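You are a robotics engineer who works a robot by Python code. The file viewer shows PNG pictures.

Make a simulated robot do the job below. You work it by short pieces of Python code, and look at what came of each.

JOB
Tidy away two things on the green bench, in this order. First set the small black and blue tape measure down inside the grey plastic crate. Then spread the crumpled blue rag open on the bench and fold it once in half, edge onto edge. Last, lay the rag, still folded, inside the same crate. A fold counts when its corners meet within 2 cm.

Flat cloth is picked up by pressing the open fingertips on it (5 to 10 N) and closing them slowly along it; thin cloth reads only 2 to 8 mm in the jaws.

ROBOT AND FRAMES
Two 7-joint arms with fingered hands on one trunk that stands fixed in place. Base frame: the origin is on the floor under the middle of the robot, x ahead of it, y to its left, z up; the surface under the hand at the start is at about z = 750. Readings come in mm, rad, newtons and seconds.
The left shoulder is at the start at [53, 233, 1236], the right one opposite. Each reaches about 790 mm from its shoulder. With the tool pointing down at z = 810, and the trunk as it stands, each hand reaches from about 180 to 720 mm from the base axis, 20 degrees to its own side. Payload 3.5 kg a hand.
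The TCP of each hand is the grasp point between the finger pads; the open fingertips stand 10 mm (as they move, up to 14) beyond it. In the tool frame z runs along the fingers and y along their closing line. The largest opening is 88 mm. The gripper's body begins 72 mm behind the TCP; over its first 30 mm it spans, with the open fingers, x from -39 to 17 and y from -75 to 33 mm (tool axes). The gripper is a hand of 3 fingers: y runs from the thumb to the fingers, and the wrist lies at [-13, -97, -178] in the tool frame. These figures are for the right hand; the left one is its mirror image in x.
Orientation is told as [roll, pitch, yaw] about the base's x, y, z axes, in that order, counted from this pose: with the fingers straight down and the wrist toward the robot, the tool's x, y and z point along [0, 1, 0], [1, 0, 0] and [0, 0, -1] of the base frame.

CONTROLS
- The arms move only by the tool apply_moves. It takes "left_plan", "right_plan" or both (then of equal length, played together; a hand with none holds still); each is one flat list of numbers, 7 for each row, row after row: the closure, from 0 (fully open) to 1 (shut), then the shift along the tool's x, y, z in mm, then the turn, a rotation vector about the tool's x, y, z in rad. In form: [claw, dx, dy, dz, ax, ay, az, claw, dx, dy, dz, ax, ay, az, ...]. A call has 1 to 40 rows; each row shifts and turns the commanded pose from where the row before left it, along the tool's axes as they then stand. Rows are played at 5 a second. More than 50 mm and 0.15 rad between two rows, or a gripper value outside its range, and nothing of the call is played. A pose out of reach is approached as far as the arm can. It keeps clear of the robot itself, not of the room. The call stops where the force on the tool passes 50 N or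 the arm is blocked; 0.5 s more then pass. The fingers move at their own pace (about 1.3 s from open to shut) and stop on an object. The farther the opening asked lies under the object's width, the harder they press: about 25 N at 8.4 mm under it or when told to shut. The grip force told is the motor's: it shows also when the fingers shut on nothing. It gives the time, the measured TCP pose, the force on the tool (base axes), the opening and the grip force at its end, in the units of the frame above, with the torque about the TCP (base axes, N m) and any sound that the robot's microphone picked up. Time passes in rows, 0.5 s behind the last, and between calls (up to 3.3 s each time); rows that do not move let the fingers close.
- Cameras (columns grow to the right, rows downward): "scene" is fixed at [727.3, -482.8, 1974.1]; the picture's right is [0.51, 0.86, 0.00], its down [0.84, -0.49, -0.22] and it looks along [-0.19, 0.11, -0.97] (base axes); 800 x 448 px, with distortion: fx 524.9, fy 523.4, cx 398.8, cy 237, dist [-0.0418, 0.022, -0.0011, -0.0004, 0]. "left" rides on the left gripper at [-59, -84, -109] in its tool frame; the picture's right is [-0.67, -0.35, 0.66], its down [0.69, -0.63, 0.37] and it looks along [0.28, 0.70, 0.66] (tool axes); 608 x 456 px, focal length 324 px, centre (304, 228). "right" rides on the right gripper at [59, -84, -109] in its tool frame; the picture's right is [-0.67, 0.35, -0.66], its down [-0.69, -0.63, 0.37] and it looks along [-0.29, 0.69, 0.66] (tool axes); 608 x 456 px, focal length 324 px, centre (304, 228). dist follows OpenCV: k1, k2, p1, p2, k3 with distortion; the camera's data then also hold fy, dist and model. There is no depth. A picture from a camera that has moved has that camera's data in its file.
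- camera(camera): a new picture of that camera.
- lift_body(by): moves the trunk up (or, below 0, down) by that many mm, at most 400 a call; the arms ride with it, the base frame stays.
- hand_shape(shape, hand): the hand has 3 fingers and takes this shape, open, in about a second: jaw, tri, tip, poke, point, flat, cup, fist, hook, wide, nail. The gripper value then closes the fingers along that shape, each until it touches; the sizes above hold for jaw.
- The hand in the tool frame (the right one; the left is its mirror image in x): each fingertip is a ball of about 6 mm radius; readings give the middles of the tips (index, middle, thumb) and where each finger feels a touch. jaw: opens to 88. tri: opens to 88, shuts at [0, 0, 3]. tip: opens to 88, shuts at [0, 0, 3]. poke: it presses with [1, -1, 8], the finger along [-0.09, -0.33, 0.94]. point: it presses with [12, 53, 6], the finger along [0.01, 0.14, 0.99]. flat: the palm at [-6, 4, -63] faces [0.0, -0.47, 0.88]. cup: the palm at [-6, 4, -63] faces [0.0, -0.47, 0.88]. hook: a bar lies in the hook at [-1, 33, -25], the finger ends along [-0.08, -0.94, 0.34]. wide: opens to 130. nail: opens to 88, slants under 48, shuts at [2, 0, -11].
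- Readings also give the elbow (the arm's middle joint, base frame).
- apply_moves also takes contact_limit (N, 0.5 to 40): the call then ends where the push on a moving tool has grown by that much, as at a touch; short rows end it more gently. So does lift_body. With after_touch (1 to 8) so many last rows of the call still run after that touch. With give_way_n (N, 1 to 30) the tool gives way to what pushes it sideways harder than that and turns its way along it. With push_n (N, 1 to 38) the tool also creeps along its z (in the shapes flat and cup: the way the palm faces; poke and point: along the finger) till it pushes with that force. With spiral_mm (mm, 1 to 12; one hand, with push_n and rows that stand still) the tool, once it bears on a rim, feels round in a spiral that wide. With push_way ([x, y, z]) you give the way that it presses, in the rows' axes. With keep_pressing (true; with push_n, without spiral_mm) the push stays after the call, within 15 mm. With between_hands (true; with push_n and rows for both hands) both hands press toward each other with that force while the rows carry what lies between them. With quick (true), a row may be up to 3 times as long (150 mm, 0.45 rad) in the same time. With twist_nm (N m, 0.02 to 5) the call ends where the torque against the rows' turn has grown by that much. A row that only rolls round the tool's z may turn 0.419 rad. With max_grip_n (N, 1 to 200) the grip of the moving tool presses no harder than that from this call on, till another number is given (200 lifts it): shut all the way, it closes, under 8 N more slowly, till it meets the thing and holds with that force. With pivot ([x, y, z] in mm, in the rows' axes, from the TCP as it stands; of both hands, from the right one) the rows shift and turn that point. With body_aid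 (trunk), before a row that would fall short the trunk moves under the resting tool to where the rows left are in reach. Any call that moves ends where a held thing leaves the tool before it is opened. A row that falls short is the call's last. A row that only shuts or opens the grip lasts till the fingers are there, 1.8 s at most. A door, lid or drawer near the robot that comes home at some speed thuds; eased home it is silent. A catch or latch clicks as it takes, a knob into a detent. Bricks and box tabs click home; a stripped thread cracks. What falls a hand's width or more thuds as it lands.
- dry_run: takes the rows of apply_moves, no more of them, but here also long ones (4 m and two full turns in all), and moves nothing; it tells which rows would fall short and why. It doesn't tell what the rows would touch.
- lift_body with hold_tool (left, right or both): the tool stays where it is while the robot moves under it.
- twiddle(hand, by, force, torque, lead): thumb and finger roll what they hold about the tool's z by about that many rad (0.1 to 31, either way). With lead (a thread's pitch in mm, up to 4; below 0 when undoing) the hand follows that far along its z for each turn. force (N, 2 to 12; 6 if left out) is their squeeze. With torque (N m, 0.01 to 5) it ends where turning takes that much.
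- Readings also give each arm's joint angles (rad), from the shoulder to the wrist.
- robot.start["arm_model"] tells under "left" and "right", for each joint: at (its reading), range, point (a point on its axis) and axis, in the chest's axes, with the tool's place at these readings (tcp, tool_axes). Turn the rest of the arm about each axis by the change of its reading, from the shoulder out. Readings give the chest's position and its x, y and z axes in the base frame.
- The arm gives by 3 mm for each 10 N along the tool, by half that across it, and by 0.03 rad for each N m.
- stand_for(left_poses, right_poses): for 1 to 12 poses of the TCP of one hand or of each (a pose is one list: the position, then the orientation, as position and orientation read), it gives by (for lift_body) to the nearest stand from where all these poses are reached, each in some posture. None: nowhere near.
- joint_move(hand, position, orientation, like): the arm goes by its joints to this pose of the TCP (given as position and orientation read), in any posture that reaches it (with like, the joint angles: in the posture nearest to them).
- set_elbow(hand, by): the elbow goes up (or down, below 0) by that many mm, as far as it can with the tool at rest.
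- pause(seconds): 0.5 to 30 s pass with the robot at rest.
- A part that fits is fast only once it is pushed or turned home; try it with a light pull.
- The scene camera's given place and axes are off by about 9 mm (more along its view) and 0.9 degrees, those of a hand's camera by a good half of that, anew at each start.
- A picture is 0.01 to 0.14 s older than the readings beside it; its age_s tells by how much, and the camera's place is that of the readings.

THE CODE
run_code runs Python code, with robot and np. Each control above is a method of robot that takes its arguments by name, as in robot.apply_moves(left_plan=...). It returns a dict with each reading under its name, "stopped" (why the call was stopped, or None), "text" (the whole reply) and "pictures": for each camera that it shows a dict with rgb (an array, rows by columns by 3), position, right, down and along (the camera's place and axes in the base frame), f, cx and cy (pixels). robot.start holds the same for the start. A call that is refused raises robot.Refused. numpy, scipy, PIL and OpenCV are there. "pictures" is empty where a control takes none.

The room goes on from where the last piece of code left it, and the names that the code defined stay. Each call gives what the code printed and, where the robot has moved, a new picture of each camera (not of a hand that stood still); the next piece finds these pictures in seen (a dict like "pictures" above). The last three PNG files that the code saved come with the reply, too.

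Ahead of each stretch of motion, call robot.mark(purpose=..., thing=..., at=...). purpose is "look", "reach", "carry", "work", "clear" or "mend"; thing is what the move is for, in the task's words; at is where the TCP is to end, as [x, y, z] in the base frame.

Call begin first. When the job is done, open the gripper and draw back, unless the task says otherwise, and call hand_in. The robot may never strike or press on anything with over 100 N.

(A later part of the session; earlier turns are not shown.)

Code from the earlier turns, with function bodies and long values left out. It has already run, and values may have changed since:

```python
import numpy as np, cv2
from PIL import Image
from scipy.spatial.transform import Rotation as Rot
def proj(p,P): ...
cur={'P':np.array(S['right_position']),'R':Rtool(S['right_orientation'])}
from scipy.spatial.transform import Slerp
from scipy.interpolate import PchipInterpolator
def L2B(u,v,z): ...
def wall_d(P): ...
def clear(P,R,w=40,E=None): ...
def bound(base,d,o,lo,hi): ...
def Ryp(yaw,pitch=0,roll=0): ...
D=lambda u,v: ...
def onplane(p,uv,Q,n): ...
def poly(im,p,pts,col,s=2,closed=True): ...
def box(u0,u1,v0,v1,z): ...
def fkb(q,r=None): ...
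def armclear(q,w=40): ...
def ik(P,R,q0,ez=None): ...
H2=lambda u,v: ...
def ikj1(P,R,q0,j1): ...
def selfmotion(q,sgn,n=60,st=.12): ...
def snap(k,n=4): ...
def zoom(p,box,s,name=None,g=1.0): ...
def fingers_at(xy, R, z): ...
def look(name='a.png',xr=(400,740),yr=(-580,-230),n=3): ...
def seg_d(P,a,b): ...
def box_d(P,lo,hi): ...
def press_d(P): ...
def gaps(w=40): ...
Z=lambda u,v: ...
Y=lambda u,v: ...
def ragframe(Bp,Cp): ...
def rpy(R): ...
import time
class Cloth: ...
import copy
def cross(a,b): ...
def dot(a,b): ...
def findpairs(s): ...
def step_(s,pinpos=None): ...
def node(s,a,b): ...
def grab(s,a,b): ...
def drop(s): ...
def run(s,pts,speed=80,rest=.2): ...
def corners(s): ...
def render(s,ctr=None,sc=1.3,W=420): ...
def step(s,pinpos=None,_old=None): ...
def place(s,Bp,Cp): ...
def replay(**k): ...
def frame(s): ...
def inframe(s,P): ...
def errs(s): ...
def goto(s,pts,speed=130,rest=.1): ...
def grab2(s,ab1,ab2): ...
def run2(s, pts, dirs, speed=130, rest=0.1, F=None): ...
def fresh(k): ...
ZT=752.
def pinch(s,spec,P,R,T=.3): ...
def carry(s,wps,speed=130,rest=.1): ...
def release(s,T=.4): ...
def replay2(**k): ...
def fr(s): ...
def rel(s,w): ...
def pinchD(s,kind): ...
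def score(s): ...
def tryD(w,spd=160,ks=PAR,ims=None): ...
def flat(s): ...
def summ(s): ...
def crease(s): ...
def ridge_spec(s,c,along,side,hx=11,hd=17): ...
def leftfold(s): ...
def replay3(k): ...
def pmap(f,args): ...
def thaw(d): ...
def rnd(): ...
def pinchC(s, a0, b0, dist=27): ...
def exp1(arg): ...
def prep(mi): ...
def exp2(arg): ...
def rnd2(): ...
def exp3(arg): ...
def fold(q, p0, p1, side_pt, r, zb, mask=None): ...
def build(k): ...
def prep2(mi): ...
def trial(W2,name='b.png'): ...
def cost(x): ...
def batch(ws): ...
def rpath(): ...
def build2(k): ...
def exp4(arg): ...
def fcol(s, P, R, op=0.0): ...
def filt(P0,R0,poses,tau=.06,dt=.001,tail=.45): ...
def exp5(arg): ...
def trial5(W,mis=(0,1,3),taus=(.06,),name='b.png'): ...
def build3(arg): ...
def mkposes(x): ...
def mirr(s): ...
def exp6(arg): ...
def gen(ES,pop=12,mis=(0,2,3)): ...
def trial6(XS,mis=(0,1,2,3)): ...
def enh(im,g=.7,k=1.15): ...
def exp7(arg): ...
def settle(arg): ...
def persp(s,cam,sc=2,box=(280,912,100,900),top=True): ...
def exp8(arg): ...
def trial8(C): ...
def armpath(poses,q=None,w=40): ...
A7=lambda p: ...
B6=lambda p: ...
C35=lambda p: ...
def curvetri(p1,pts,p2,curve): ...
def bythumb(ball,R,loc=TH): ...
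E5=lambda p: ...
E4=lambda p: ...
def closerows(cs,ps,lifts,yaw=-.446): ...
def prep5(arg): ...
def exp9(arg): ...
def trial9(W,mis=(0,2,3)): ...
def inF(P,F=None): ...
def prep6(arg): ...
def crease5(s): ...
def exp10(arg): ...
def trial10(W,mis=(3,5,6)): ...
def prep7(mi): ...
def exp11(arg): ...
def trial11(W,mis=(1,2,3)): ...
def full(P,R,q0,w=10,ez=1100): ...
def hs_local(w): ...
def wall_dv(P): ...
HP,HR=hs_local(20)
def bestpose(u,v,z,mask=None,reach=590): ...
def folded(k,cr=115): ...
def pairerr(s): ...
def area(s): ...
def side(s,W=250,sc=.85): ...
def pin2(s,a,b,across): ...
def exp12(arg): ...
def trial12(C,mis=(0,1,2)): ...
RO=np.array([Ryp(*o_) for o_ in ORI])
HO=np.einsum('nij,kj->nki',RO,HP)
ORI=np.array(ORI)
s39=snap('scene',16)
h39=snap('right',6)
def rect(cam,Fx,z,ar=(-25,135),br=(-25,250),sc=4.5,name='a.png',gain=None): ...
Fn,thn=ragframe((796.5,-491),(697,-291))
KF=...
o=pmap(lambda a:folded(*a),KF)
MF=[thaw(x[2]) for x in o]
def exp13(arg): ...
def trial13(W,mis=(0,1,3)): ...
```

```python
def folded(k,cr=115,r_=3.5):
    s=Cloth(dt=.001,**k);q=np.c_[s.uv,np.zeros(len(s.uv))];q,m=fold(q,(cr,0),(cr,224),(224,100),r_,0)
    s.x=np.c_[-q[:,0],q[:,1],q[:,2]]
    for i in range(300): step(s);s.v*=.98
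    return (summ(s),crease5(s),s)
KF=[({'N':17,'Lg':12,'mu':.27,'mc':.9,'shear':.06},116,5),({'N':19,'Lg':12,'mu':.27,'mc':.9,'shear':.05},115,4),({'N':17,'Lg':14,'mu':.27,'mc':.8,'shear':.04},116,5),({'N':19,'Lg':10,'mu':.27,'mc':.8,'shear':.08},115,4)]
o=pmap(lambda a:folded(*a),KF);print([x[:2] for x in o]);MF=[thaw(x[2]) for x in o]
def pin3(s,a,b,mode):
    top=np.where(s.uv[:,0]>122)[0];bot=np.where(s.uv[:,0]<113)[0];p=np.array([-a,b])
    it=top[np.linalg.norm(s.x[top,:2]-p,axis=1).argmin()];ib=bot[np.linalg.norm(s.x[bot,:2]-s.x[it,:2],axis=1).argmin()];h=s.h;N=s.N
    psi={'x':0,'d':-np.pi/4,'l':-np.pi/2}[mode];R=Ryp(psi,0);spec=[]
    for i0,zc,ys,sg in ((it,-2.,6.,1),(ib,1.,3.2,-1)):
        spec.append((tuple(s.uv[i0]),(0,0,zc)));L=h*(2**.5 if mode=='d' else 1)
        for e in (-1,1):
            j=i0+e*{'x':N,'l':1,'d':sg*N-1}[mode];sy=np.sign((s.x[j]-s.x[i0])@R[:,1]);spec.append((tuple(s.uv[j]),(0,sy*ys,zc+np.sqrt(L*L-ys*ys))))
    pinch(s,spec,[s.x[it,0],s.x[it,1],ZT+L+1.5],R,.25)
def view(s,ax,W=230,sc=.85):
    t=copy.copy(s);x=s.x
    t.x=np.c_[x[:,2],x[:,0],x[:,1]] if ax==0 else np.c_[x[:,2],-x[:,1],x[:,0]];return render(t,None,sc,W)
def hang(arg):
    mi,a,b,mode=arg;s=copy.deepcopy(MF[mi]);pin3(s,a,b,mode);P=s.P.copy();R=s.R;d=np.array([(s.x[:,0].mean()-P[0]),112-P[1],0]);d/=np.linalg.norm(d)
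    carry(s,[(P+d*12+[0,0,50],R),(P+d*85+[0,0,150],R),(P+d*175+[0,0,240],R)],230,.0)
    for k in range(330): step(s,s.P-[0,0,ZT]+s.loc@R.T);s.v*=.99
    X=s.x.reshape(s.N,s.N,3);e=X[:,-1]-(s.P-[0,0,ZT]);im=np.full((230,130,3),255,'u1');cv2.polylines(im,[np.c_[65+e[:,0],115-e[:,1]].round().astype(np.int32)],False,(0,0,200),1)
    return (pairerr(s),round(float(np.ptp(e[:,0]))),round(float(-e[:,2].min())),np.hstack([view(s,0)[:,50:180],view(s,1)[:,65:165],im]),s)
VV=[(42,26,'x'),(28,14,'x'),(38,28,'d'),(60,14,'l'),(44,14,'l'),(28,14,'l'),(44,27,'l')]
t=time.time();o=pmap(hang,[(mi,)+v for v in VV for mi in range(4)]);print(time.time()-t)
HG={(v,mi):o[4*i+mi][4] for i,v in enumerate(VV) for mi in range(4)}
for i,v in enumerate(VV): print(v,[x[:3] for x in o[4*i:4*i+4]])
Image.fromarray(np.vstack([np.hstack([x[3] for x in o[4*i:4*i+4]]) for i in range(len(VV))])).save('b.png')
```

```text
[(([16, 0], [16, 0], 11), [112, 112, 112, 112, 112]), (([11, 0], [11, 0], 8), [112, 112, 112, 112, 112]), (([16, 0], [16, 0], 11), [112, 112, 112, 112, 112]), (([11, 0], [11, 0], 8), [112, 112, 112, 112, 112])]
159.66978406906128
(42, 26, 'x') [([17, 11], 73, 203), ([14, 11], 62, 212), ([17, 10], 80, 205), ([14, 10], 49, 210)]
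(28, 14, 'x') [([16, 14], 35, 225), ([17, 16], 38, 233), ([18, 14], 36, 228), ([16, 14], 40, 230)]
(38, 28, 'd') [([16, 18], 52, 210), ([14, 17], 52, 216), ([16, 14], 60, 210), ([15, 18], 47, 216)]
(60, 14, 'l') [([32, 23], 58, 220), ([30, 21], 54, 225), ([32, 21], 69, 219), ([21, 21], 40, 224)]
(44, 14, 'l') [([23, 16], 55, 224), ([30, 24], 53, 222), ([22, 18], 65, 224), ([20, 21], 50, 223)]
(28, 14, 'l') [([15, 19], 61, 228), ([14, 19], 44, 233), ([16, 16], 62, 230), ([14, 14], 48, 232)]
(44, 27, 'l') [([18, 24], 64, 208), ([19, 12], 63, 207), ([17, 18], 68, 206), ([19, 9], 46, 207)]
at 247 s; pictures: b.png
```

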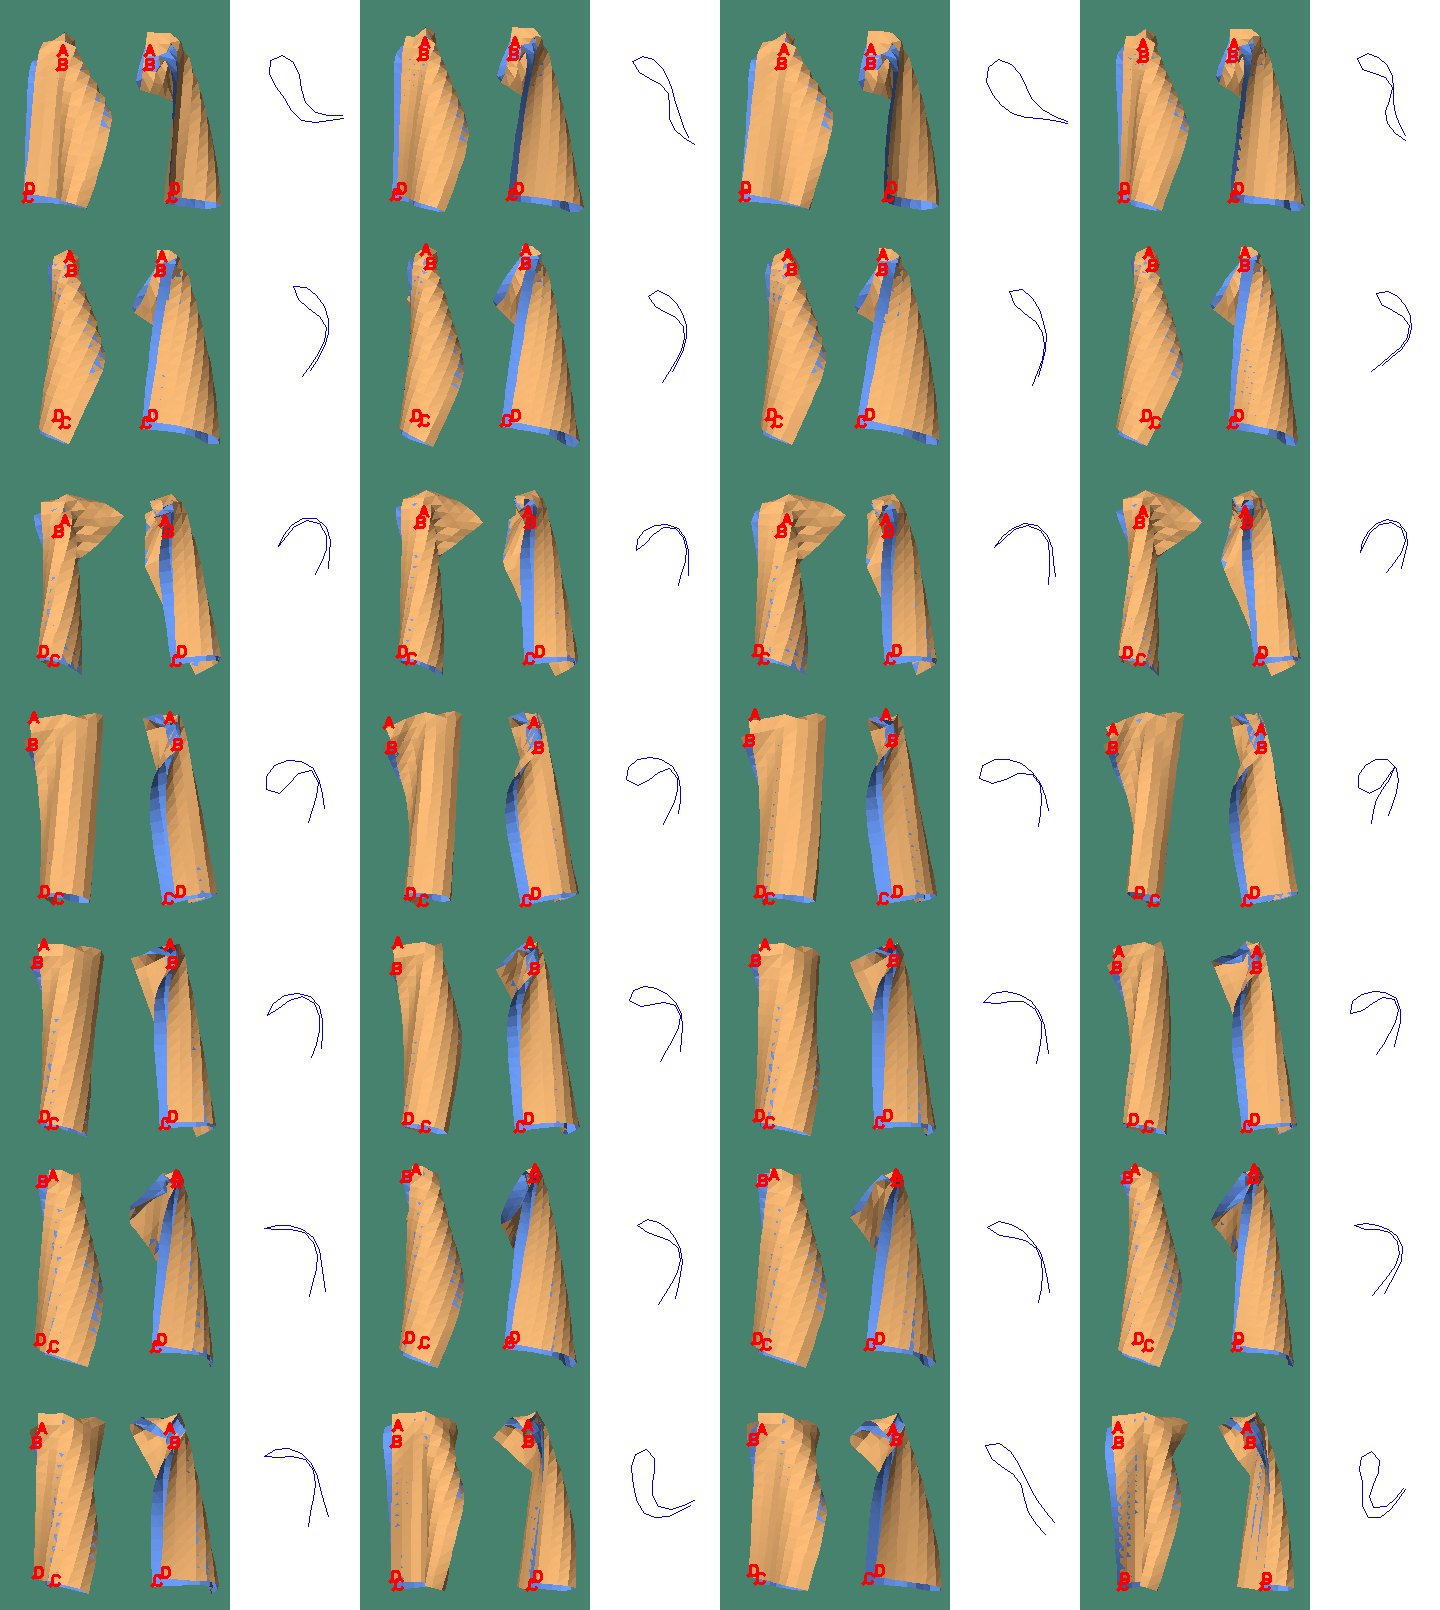

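```python
def chord(s):
    X=s.x.reshape(s.N,s.N,3)[:,-1,:2];c=(X[0]+X[-1])/2-X[s.N//2];c/=np.linalg.norm(c);return np.array([c[1],-c[0],0])   # points to the top layer's side
def lay(arg):
    key,sg,zend,spd,ang=arg;s=thaw(HG[key]);s.mu=.4;n=chord(s);n=Rot.from_euler('z',ang).apply(n);d=-n*sg;P=s.P.copy();R=s.R
    L=P[2]-ZT-s.x[:,2].min();P0=np.array([P[0],P[1],ZT]);T=L-8
    w=[(P0+d*8+[0,0,L-4],R),(P0+d*T*.36+[0,0,L*.72],R),(P0+d*T*.72+[0,0,max(L*.38,zend+20)],R),(P0+d*(T-zend*.25)+[0,0,zend],R)]
    carry(s,w,spd,.05);release(s,.5)
    t=copy.copy(s);t.x=Rot.from_euler('z',-np.arctan2(d[1],d[0])-np.pi/2).apply(s.x)
    return (pairerr(s),area(s),round(float(s.x[:,2].max())),render(t,None,.72,200)[25:175])
def trial14(C,mis=(0,1,2,3)):
    t=time.time();o=pmap(lay,[((c[0],mi),)+c[1:] for c in C for mi in mis]);n=len(mis);print(time.time()-t)
    for i in range(len(C)): print(C[i],[x[:3] for x in o[n*i:n*i+n]])
    r_=[np.hstack([x[3] for x in o[n*i:n*i+n]]) for i in range(len(C))]
    if len(r_)%2: r_.append(r_[0]*0)
    Image.fromarray(np.vstack([np.hstack(r_[i:i+2]) for i in range(0,len(r_),2)])).save('b.png')
trial14([(v,sg,70,220,0) for v in VV for sg in (1,-1)])
```

```text
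281.66572165489197
((42, 26, 'x'), 1, 70, 220, 0) [([23, 19], 0.71, 29), ([24, 14], 0.7, 28), ([5, 24], 0.72, 28), ([46, 15], 0.72, 28)]
((42, 26, 'x'), -1, 70, 220, 0) [([4, 7], 0.76, 30), ([17, 6], 0.82, 23), ([14, 18], 0.71, 27), ([15, 5], 0.77, 26)]
((28, 14, 'x'), 1, 70, 220, 0) [([3, 13], 0.67, 33), ([3, 23], 0.72, 26), ([3, 15], 0.7, 29), ([7, 15], 0.68, 29)]
((28, 14, 'x'), -1, 70, 220, 0) [([12, 12], 0.83, 26), ([14, 3], 0.88, 16), ([17, 7], 0.71, 27), ([20, 49], 0.76, 22)]
((38, 28, 'd'), 1, 70, 220, 0) [([38, 56], 0.65, 32), ([16, 18], 0.59, 69), ([7, 14], 0.68, 25), ([19, 36], 0.44, 85)]
((38, 28, 'd'), -1, 70, 220, 0) [([15, 23], 0.65, 19), ([19, 13], 0.58, 19), ([4, 3], 0.97, 8), ([18, 27], 0.58, 27)]
((60, 14, 'l'), 1, 70, 220, 0) [([5, 48], 0.75, 27), ([28, 84], 0.72, 38), ([25, 12], 0.77, 24), ([41, 46], 0.62, 31)]
((60, 14, 'l'), -1, 70, 220, 0) [([14, 3], 0.97, 15), ([9, 15], 0.96, 15), ([28, 29], 1.08, 3), ([12, 13], 0.64, 12)]
((44, 14, 'l'), 1, 70, 220, 0) [([10, 55], 0.67, 30), ([17, 19], 0.81, 25), ([14, 11], 0.77, 26), ([35, 112], 0.71, 35)]
((44, 14, 'l'), -1, 70, 220, 0) [([17, 27], 0.78, 18), ([12, 8], 0.86, 26), ([9, 21], 0.77, 28), ([13, 30], 0.95, 27)]
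((28, 14, 'l'), 1, 70, 220, 0) [([15, 23], 0.86, 36), ([19, 20], 0.76, 27), ([20, 11], 0.88, 28), ([10, 16], 0.72, 27)]
((28, 14, 'l'), -1, 70, 220, 0) [([29, 28], 0.6, 17), ([12, 51], 0.63, 20), ([16, 14], 0.92, 17), ([19, 27], 0.73, 15)]
((44, 27, 'l'), 1, 70, 220, 0) [([22, 13], 0.68, 28), ([25, 20], 0.67, 25), ([7, 12], 0.71, 27), ([14, 10], 0.75, 26)]
((44, 27, 'l'), -1, 70, 220, 0) [([17, 14], 0.79, 21), ([29, 3], 0.87, 16), ([16, 9], 0.88, 21), ([17, 27], 0.88, 29)]
at 247 s; pictures: b.png
```

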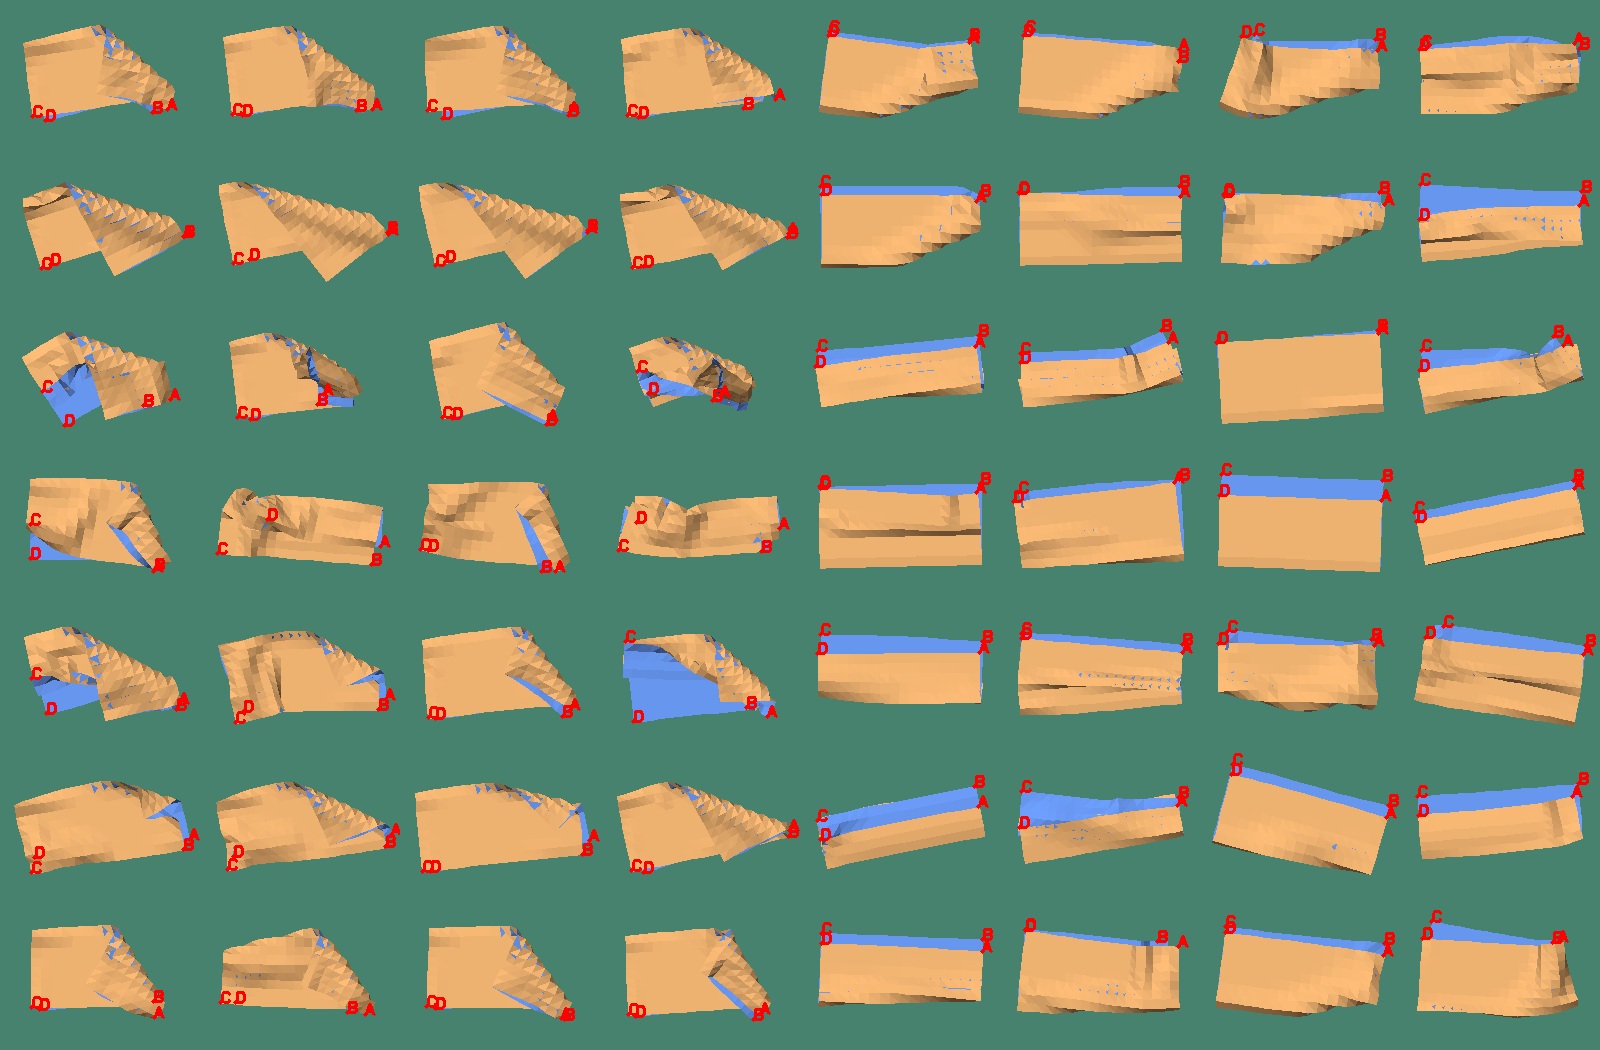

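```python
VV2=[(56,27,'l'),(70,14,'l'),(56,14,'x'),(56,27,'x'),(60,210,'l'),(44,197,'l')]
t=time.time();o=pmap(hang,[(mi,)+v for v in VV2 for mi in range(4)]);print(time.time()-t)
HG.update({(v,mi):o[4*i+mi][4] for i,v in enumerate(VV2) for mi in range(4)})
for i,v in enumerate(VV2): print(v,[x[:3] for x in o[4*i:4*i+4]])
Image.fromarray(np.vstack([np.hstack([x[3] for x in o[4*i:4*i+4]]) for i in range(len(VV2))])).save('a.png')
def carryw(s,wps,speed,rest,box):
    Ps=np.array([s.P]+[w[0] for w in wps],float);Rs=Rot.from_matrix([s.R]+[w[1] for w in wps])
    T=np.r_[0,np.cumsum(np.linalg.norm(np.diff(Ps,axis=0),axis=1)+1e-3)];n=int(T[-1]/speed/s.dt)+2;t=np.r_[np.linspace(0,1,n),np.ones(int(rest/s.dt))];u=np.clip(T[-1]*(t-np.sin(2*np.pi*t)/(2*np.pi)*.7),0,T[-1])
    PP=PchipInterpolator(T,Ps)(u);RR=Slerp(T,Rs)(u).as_matrix()
    for p,r_ in zip(PP,RR):
        x=p-[0,0,ZT]+s.loc@r_.T;x[:,2]=np.maximum(x[:,2],0);step(s,x);walls(s,box)
    s.P,s.R=PP[-1],RR[-1]
def walls(s,box):
    for ax,lo,hi in ((0,box[0],box[1]),(1,box[2],box[3])):
        c=np.clip(s.x[:,ax],lo,hi);k=c!=s.x[:,ax]
        if k.any(): s.x[k,ax]+=np.clip(c[k]-s.x[k,ax],-.5,.5);s.v[k,ax]=0
def lay2(arg):
    # frame: x=u, y=-v; yaws are base yaws
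    key,(u0,v0,y0),(u1,v1,z1,y1,p1,r1),spd,bow=arg;s=thaw(HG[key]);s.mu=.4;psi={'x':0,'d':-np.pi/4,'l':-np.pi/2}[key[0][2]]
    Q=Rot.from_euler('z',y0-.27-psi).as_matrix();c=s.P*[1,1,0];s.x=(s.x-c)@Q.T+[u0,-v0,0];s.v=s.v@Q.T*0;s.R=Q@s.R;s.P=np.array([u0,-v0,s.P[2]]);box=(-4,264,-340,5)
    L=s.P[2]-ZT-s.x[:,2].min();ze=z1-766
    w=[(np.array([u0+(u1-u0)*f,-(v0+(v1-v0)*f),ZT+z]),Ryp(y0+(y1-y0)*g-.27,p1*g,r1*g)) for f,z,g in ((.03,L-2,0),(.36,L+(ze-L)*(.36-bow),.25),(.72,L+(ze-L)*(.72-bow),.7),(1,ze,1))]
    carryw(s,w,spd,.08,box);s.pin=None;s.fac()
    for k in range(500):
        step(s);walls(s,box)
        if k<60: s.v*=.96
    t=copy.copy(s);t.x=np.c_[s.x[:,1],-s.x[:,0],s.x[:,2]]
    return (pairerr(s),area(s),render(t,(-70,-130),.72,200)[25:175])
def trial15(C,mis=(0,1,2,3),name='b.png'):
    t=time.time();o=pmap(lay2,[((c[0],mi),)+c[1:] for c in C for mi in mis]);n=len(mis);print(time.time()-t)
    for i in range(len(C)): print(i,C[i],[x[:2] for x in o[n*i:n*i+n]])
    r_=[np.hstack([x[2] for x in o[n*i:n*i+n]]) for i in range(len(C))]
    if len(r_)%2: r_.append(r_[0]*0)
    Image.fromarray(np.vstack([np.hstack(r_[i:i+2]) for i in range(0,len(r_),2)])).save(name);return o
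```

```text
119.5276231765747
(56, 27, 'l') [([19, 17], 78, 205), ([28, 10], 63, 212), ([21, 13], 87, 205), ([36, 11], 53, 209)]
(70, 14, 'l') [([24, 26], 53, 223), ([22, 10], 72, 229), ([21, 15], 67, 224), ([19, 23], 37, 227)]
(56, 14, 'x') [([21, 11], 70, 216), ([23, 11], 68, 223), ([20, 11], 82, 217), ([23, 10], 54, 222)]
(56, 27, 'x') [([20, 11], 73, 202), ([20, 11], 71, 210), ([20, 14], 88, 202), ([18, 12], 53, 209)]
(60, 210, 'l') [([20, 26], 78, 39), ([14, 26], 85, 44), ([10, 36], 75, 36), ([21, 21], 87, 47)]
(44, 197, 'l') [([16, 23], 99, 34), ([18, 17], 63, 42), ([10, 21], 97, 33), ([18, 17], 73, 43)]
at 247 s; pictures: a.png
```

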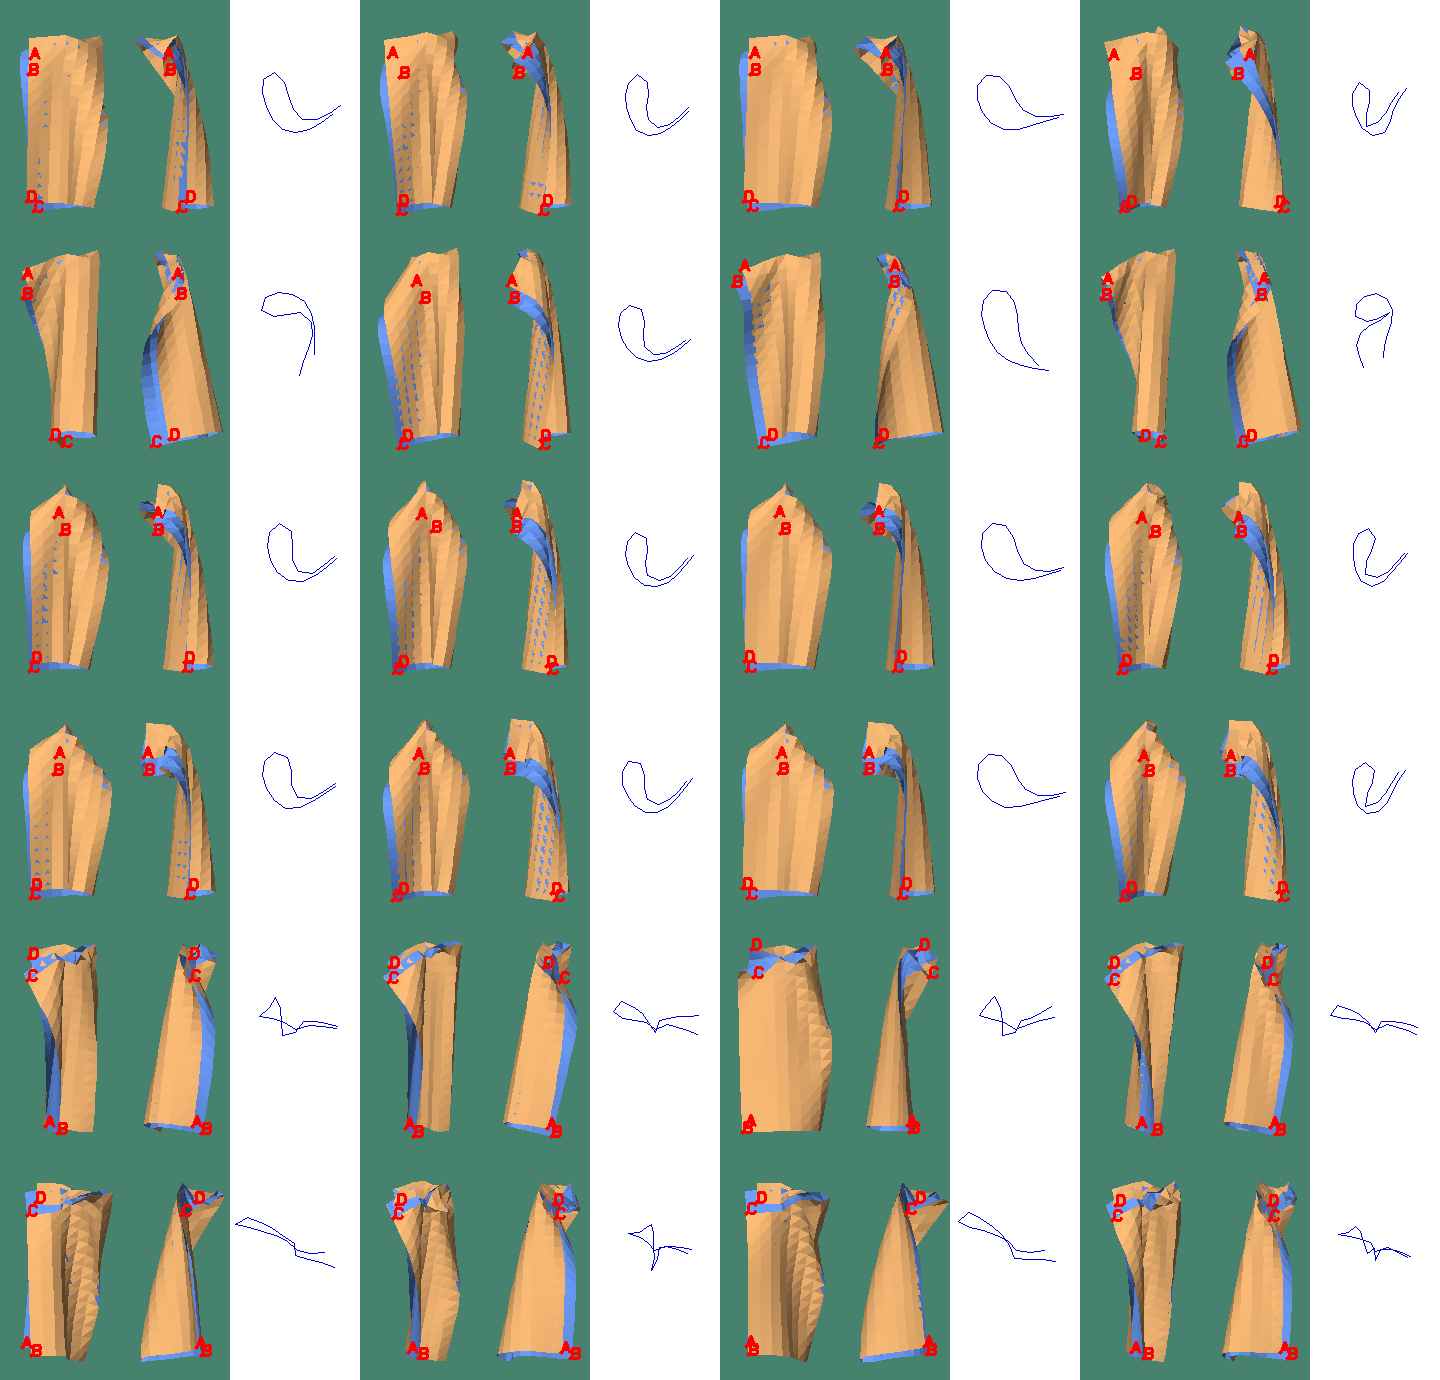

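```python
C=[((60,14,'l'),(25,62,.6),(200,62,842,-.3,-.2,-.1),220,.05),
   ((60,14,'l'),(238,68,-2.2),(55,65,808,-1.7,.15,0),220,.05),
   ((60,14,'l'),(238,68,-2.3),(60,65,850,-2.1,.1,.1),220,.05),
   ((60,210,'l'),(238,62,-.3),(60,62,835,-.2,.35,-.45),220,.05),
   ((42,26,'x'),(238,80,-.5),(60,75,838,-.6,.15,-.25),220,.05),
   ((42,26,'x'),(238,80,-.7),(55,75,815,-1.3,.15,0),220,.05),
   ((56,27,'l'),(238,68,-2.2),(55,65,808,-1.7,.15,0),220,.05),
   ((56,27,'x'),(238,68,-1.),(55,65,820,-1.3,.2,0),220,.05),
   ((56,14,'x'),(238,68,-1.),(55,65,820,-1.3,.2,0),220,.05),
   ((44,27,'l'),(238,80,-2.2),(55,78,800,-1.7,.15,0),220,.05),
   ((70,14,'l'),(238,60,-2.2),(55,58,810,-1.7,.15,0),220,.05),
   ((44,197,'l'),(238,52,-.3),(60,52,830,-.2,.35,-.45),220,.05)]
o=trial15(C)
```

```text
252.32901573181152
0 ((60, 14, 'l'), (25, 62, 0.6), (200, 62, 842, -0.3, -0.2, -0.1), 220, 0.05) [([13, 3], 0.95), ([24, 3], 0.95), ([24, 29], 1.08), ([22, 52], 0.71)]
1 ((60, 14, 'l'), (238, 68, -2.2), (55, 65, 808, -1.7, 0.15, 0), 220, 0.05) [([30, 4], 0.95), ([15, 37], 0.73), ([15, 27], 0.97), ([17, 53], 0.77)]
2 ((60, 14, 'l'), (238, 68, -2.3), (60, 65, 850, -2.1, 0.1, 0.1), 220, 0.05) [([20, 8], 0.98), ([21, 23], 0.94), ([28, 29], 1.09), ([26, 20], 0.86)]
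3 ((60, 210, 'l'), (238, 62, -0.3), (60, 62, 835, -0.2, 0.35, -0.45), 220, 0.05) [([3, 17], 0.83), ([6, 6], 0.98), ([29, 44], 1.04), ([66, 24], 0.81)]
4 ((42, 26, 'x'), (238, 80, -0.5), (60, 75, 838, -0.6, 0.15, -0.25), 220, 0.05) [([20, 8], 0.74), ([3, 5], 0.83), ([3, 3], 0.97), ([16, 5], 0.74)]
5 ((42, 26, 'x'), (238, 80, -0.7), (55, 75, 815, -1.3, 0.15, 0), 220, 0.05) [([39, 11], 0.75), ([25, 4], 0.73), ([33, 41], 0.69), ([12, 15], 0.69)]
6 ((56, 27, 'l'), (238, 68, -2.2), (55, 65, 808, -1.7, 0.15, 0), 220, 0.05) [([19, 17], 0.91), ([21, 3], 0.9), ([8, 22], 0.85), ([27, 28], 0.89)]
7 ((56, 27, 'x'), (238, 68, -1.0), (55, 65, 820, -1.3, 0.2, 0), 220, 0.05) [([20, 42], 0.7), ([55, 20], 0.85), ([48, 49], 0.81), ([41, 52], 0.58)]
8 ((56, 14, 'x'), (238, 68, -1.0), (55, 65, 820, -1.3, 0.2, 0), 220, 0.05) [([6, 79], 0.71), ([20, 41], 0.63), ([15, 79], 0.78), ([21, 53], 0.74)]
9 ((44, 27, 'l'), (238, 80, -2.2), (55, 78, 800, -1.7, 0.15, 0), 220, 0.05) [([24, 5], 0.8), ([14, 7], 0.9), ([38, 14], 0.9), ([19, 50], 0.93)]
10 ((70, 14, 'l'), (238, 60, -2.2), (55, 58, 810, -1.7, 0.15, 0), 220, 0.05) [([15, 3], 0.82), ([3, 25], 0.96), ([28, 29], 1.09), ([30, 42], 0.84)]
11 ((44, 197, 'l'), (238, 52, -0.3), (60, 52, 830, -0.2, 0.35, -0.45), 220, 0.05) [([3, 24], 0.83), ([6, 20], 0.91), ([3, 3], 0.87), ([27, 28], 0.62)]
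at 247 s; pictures: b.png
```

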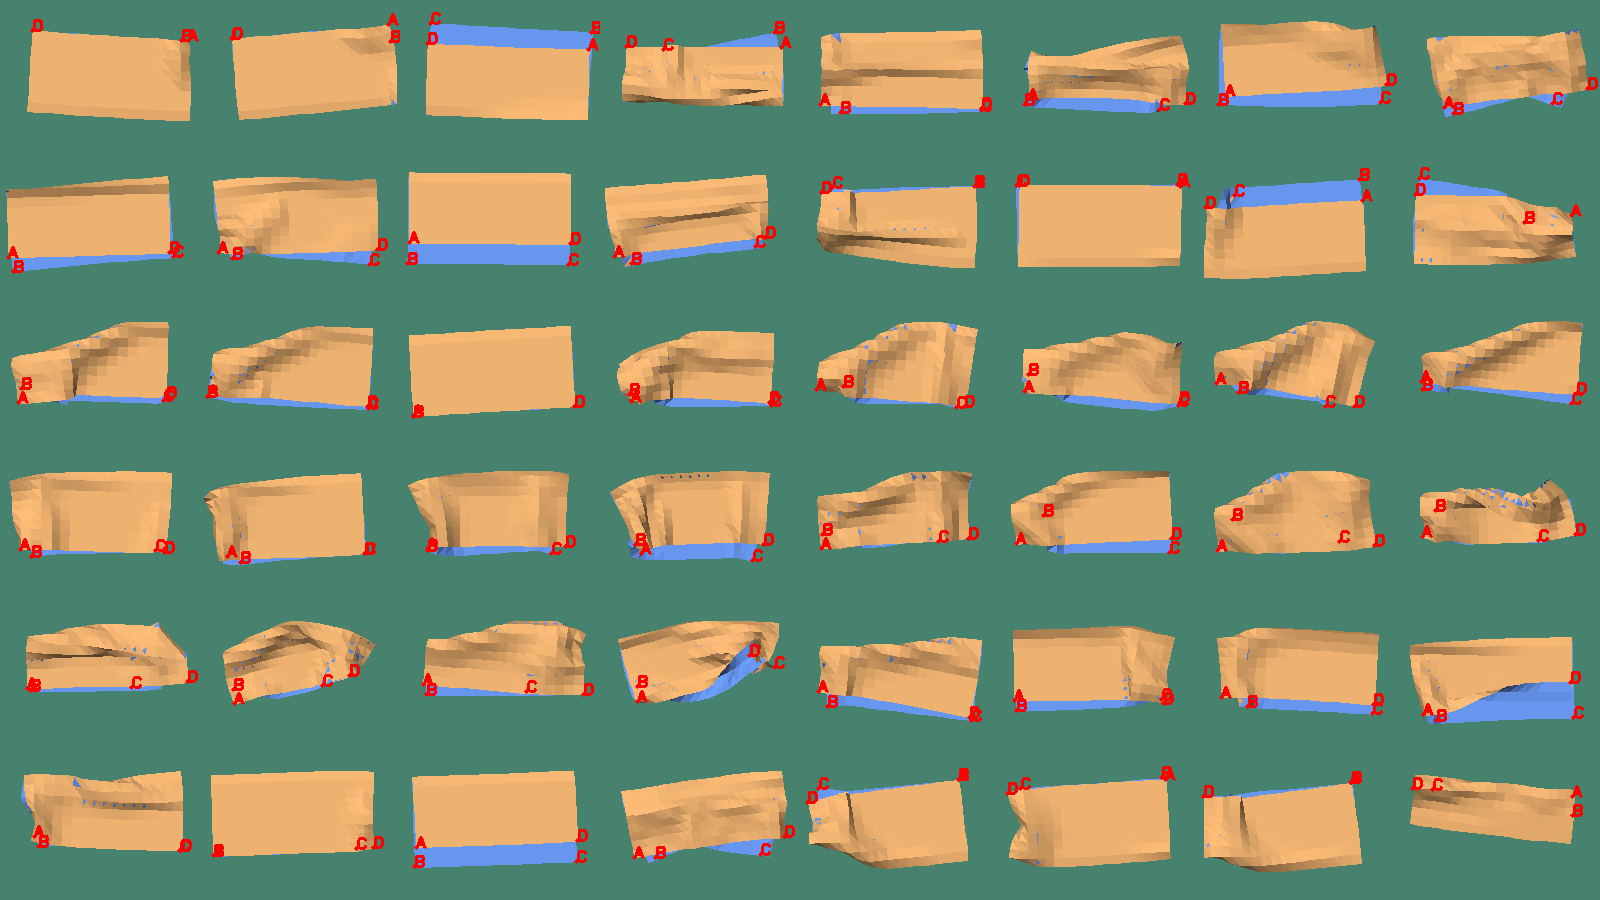

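```python
def oriat(u,v,z,yaw):
    k=np.argmin(abs(np.arange(-3.3,.9,.2)-yaw));y=np.arange(-3.3,.9,.2)[k];m=abs(ORI[:,0]-y)<.01;P=L2B(u,v,z);X=P+HO[m];rr=np.linalg.norm(X[:,0]-[180,-235,900],axis=1)
    g=np.minimum((wall_dv(X)-HR).min(1),590+12-rr);sc=np.minimum(g,14)-4*np.hypot(ORI[m,1],ORI[m,2]);j=sc.argmax();return ORI[m][j][1],ORI[m][j][2],g[j]
def lay3(arg):
    key,W,spd,pic=arg;s=thaw(HG[key]);s.mu=.4;psi={'x':0,'d':-np.pi/4,'l':-np.pi/2}[key[0][2]];u0,v0,y0=W[0]
    Q=Rot.from_euler('z',y0-.27-psi).as_matrix();c=s.P*[1,1,0];s.x=(s.x-c)@Q.T+[u0,-v0,0];s.v=s.v*0;s.R=Q@s.R;s.P=np.array([u0,-v0,s.P[2]]);box=(-4,264,-340,5)
    L=s.P[2]-ZT-s.x[:,2].min();w=[(np.array([u0-6,-v0,ZT+L-2]),s.R)]
    for u,v,z,y in W[1:]:
        p,r_,g=oriat(u,v,z,y);w.append((np.array([u,-v,ZT+z-766]),Ryp(y-.27,p,r_)))
    carryw(s,w,spd,.08,box);s.pin=None;s.fac()
    for k in range(450):
        step(s);walls(s,box)
        if k<60: s.v*=.96
    t=copy.copy(s);t.x=np.c_[s.x[:,1],-s.x[:,0],s.x[:,2]]
    return (pairerr(s),area(s),render(t,(-70,-130),.72,200)[25:175] if pic else None)
def trial16(C,mis=(0,1,2,3),name='b.png'):
    t=time.time();o=pmap(lay3,[((c[0],mi),c[1],c[2],True) for c in C for mi in mis]);n=len(mis);print(time.time()-t)
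    for i in range(len(C)): print(i,C[i][0],[x[:2] for x in o[n*i:n*i+n]],[round(oriat(*w)[2]) for w in C[i][1][1:]])
    r_=[np.hstack([x[2] for x in o[n*i:n*i+n]]) for i in range(len(C))]
    if len(r_)%2: r_.append(r_[0]*0)
    Image.fromarray(np.vstack([np.hstack(r_[i:i+2]) for i in range(0,len(r_),2)])).save(name);return o
Wa=lambda y0,y1,y2,y3,ze=812:[(238,60,y0),(160,40,905,y1),(85,35,830,y2),(55,85,ze,y3)]
Wb=lambda y0,y1,y2,y3,ze=850:[(238,75,y0),(165,75,925,y1),(100,78,875,y2),(62,80,ze,y3)]
C=[((42,26,'x'),Wa(-.5,-.5,-.9,-1.3),220),((42,26,'x'),Wb(-.5,-.5,-.5,-.5),220),
   ((42,26,'x'),Wb(-.3,-.3,-.3,-.3),380),((42,26,'x'),Wb(-.7,-.7,-.7,-.9,865),220),
   ((28,14,'x'),Wa(.2,0,-.5,-1.1),220),((28,14,'x'),Wb(.2,.1,0,-.1,860),220),
   ((44,27,'l'),Wa(-2.1,-2.1,-1.9,-1.7,795),220),((44,27,'l'),Wb(-2.2,-2.2,-2.1,-2.1),220),
   ((44,27,'l'),Wb(-2.2,-2.2,-2.1,-2.1),380),((28,14,'l'),Wa(-2.1,-2.1,-1.9,-1.7,795),220)]
o=trial16(C)
```

```text
154.87632131576538
0 (42, 26, 'x') [([27, 3], 0.95), ([19, 11], 0.96), ([18, 7], 0.93), ([14, 22], 0.92)] [24, 11, 4]
1 (42, 26, 'x') [([23, 11], 0.79), ([8, 6], 0.84), ([35, 3], 0.83), ([14, 8], 0.75)] [15, 24, 17]
2 (42, 26, 'x') [([24, 26], 0.69), ([6, 25], 0.85), ([3, 4], 0.75), ([6, 20], 0.75)] [17, 21, 12]
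3 (42, 26, 'x') [([16, 20], 0.76), ([3, 3], 0.84), ([3, 3], 0.76), ([6, 30], 0.75)] [14, 14, 20]
4 (28, 14, 'x') [([9, 13], 0.91), ([26, 15], 1.04), ([28, 29], 1.09), ([10, 27], 0.81)] [25, 13, 5]
5 (28, 14, 'x') [([21, 32], 0.56), ([21, 17], 0.8), ([28, 29], 1.09), ([18, 25], 0.7)] [19, 19, 16]
6 (44, 27, 'l') [([16, 10], 0.85), ([12, 3], 0.86), ([35, 11], 0.95), ([26, 40], 0.82)] [15, 5, 10]
7 (44, 27, 'l') [([42, 5], 0.91), ([17, 6], 0.8), ([35, 5], 0.89), ([23, 7], 0.84)] [26, 20, 13]
8 (44, 27, 'l') [([4, 14], 0.89), ([29, 5], 0.78), ([38, 4], 0.79), ([36, 15], 0.77)] [26, 20, 13]
9 (28, 14, 'l') [([18, 26], 0.85), ([16, 14], 0.65), ([19, 17], 0.95), ([17, 17], 0.77)] [15, 5, 10]
at 247 s; pictures: b.png
```

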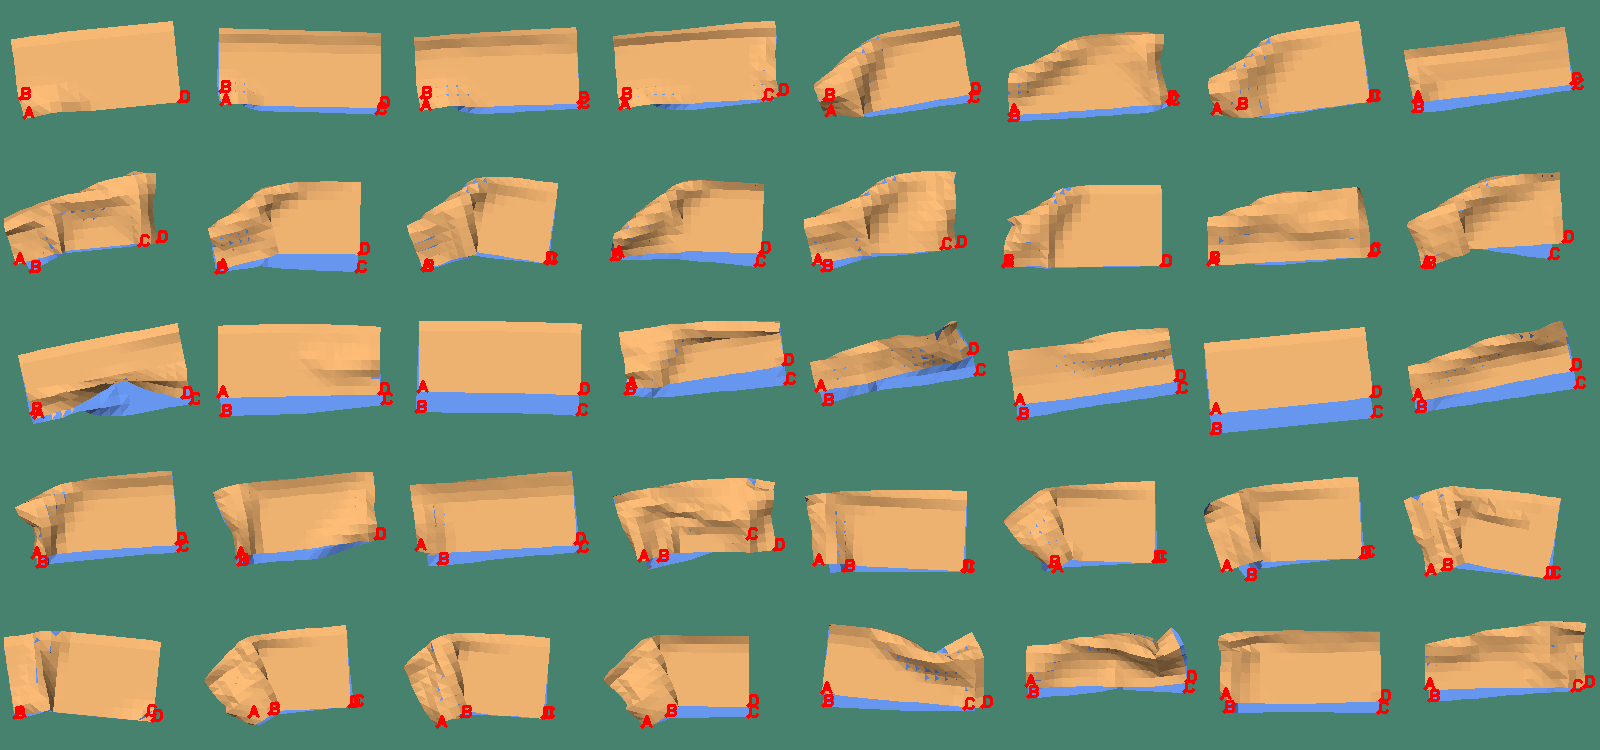

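```python
def pin4(s,a1,a2,b):
    top=np.where(s.uv[:,0]>122)[0];bot=np.where(s.uv[:,0]<113)[0];R=Ryp(0,0);h=s.h
    f=lambda S,a:S[np.linalg.norm(s.x[S,:2]-[-a,b],axis=1).argmin()]
    ib1,ib2=f(bot,a1),f(bot,a2);it1,it2=f(top,-s.x[ib1,0]),f(top,-s.x[ib2,0]);n=(ib2-ib1)//s.N;half=n*h/2;cx=(s.x[ib1,0]+s.x[ib2,0])/2;spec=[];keep=[]
    for i1,i2,ys,st in ((it1,it2,5.5,-1),(ib1,ib2,2.5,1)):
        for k in range(abs(i2-i1)//s.N+1):
            j=i2-st*k*s.N;d=k*h-half;spec.append((tuple(s.uv[j]),(0,np.sign(d)*min(abs(d),ys),2-(half-abs(d))*.95-(2 if st<0 and abs(d)<half-1 else 0))));keep.append(abs(d)>half-1)
    pinch(s,spec,[cx,s.x[ib1,1],ZT+5],R,.3);keep=np.array(keep);s.pin=(list(np.array(s.pin[0])[keep]),);s.loc=s.loc[keep];s.fac()
def hang2(arg):
    mi,a1,a2,b=arg;s=copy.deepcopy(MF[mi]);pin4(s,a1,a2,b);P=s.P.copy();R=s.R;d=np.array([(s.x[:,0].mean()-P[0]),112-P[1],0]);d/=np.linalg.norm(d)
    carry(s,[(P+d*12+[0,0,50],R),(P+d*85+[0,0,150],R),(P+d*175+[0,0,240],R)],230,.0)
    for k in range(330): step(s,s.P-[0,0,ZT]+s.loc@R.T);s.v*=.99
    X=s.x.reshape(s.N,s.N,3);e=X[:,-1]-(s.P-[0,0,ZT]);im=np.full((230,130,3),255,'u1');cv2.polylines(im,[np.c_[65+e[:,0],115-e[:,1]].round().astype(np.int32)],False,(0,0,200),1)
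    return (pairerr(s),round(float(np.ptp(e[:,0]))),round(float(-e[:,2].min())),np.hstack([view(s,0)[:,50:180],view(s,1)[:,65:165],im]),s)
VV3=[(13,56+6,26),(13,46,26),(26,60,26),(13,60,40),(13,46,40),(1,46,26)]
t=time.time();o=pmap(hang2,[(mi,)+v for v in VV3 for mi in range(4)]);print(time.time()-t)
HG.update({((v[0],v[1],'x',v[2]),mi):o[4*i+mi][4] for i,v in enumerate(VV3) for mi in range(4)})
for i,v in enumerate(VV3): print(v,[x[:3] for x in o[4*i:4*i+4]])
Image.fromarray(np.vstack([np.hstack([x[3] for x in o[4*i:4*i+4]]) for i in range(len(VV3))])).save('a.png')
o=trial16([((v[0],v[1],'x',v[2]),Wa(-.4,-.5,-.9,-1.3),220) for v in VV3])
```

```text
82.87433648109436
(13, 62, 26) [([35, 27], 56, 210), ([18, 26], 57, 211), ([35, 31], 66, 211), ([24, 45], 70, 210)]
(13, 46, 26) [([28, 26], 82, 214), ([14, 26], 67, 216), ([33, 49], 80, 216), ([8, 26], 59, 215)]
(26, 60, 26) [([46, 40], 64, 210), ([22, 22], 56, 212), ([42, 47], 78, 210), ([16, 24], 53, 211)]
(13, 60, 40) [([28, 23], 51, 196), ([29, 29], 67, 198), ([21, 31], 71, 196), ([20, 29], 60, 199)]
(13, 46, 40) [([28, 28], 88, 198), ([20, 22], 74, 203), ([28, 27], 90, 199), ([17, 27], 60, 203)]
(1, 46, 26) [([37, 41], 68, 213), ([29, 51], 67, 215), ([38, 42], 78, 213), ([30, 49], 79, 213)]
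116.87267589569092
0 (13, 62, 'x', 26) [([17, 48], 0.69), ([25, 39], 0.64), ([20, 27], 0.74), ([26, 11], 0.59)] [24, 11, 4]
1 (13, 46, 'x', 26) [([33, 13], 0.72), ([20, 32], 0.54), ([29, 29], 0.72), ([29, 4], 0.67)] [24, 11, 4]
2 (26, 60, 'x', 26) [([56, 24], 0.65), ([17, 22], 0.57), ([49, 16], 0.76), ([26, 20], 0.64)] [24, 11, 4]
3 (13, 60, 'x', 40) [([19, 43], 0.56), ([37, 28], 0.83), ([11, 24], 0.66), ([20, 29], 0.57)] [24, 11, 4]
4 (13, 46, 'x', 40) [([14, 6], 0.78), ([11, 20], 0.8), ([17, 85], 1.0), ([35, 29], 0.54)] [24, 11, 4]
5 (1, 46, 'x', 26) [([71, 49], 0.78), ([102, 58], 0.82), ([29, 47], 0.74), ([32, 17], 0.55)] [24, 11, 4]
at 247 s; pictures: a.png, b.png
```

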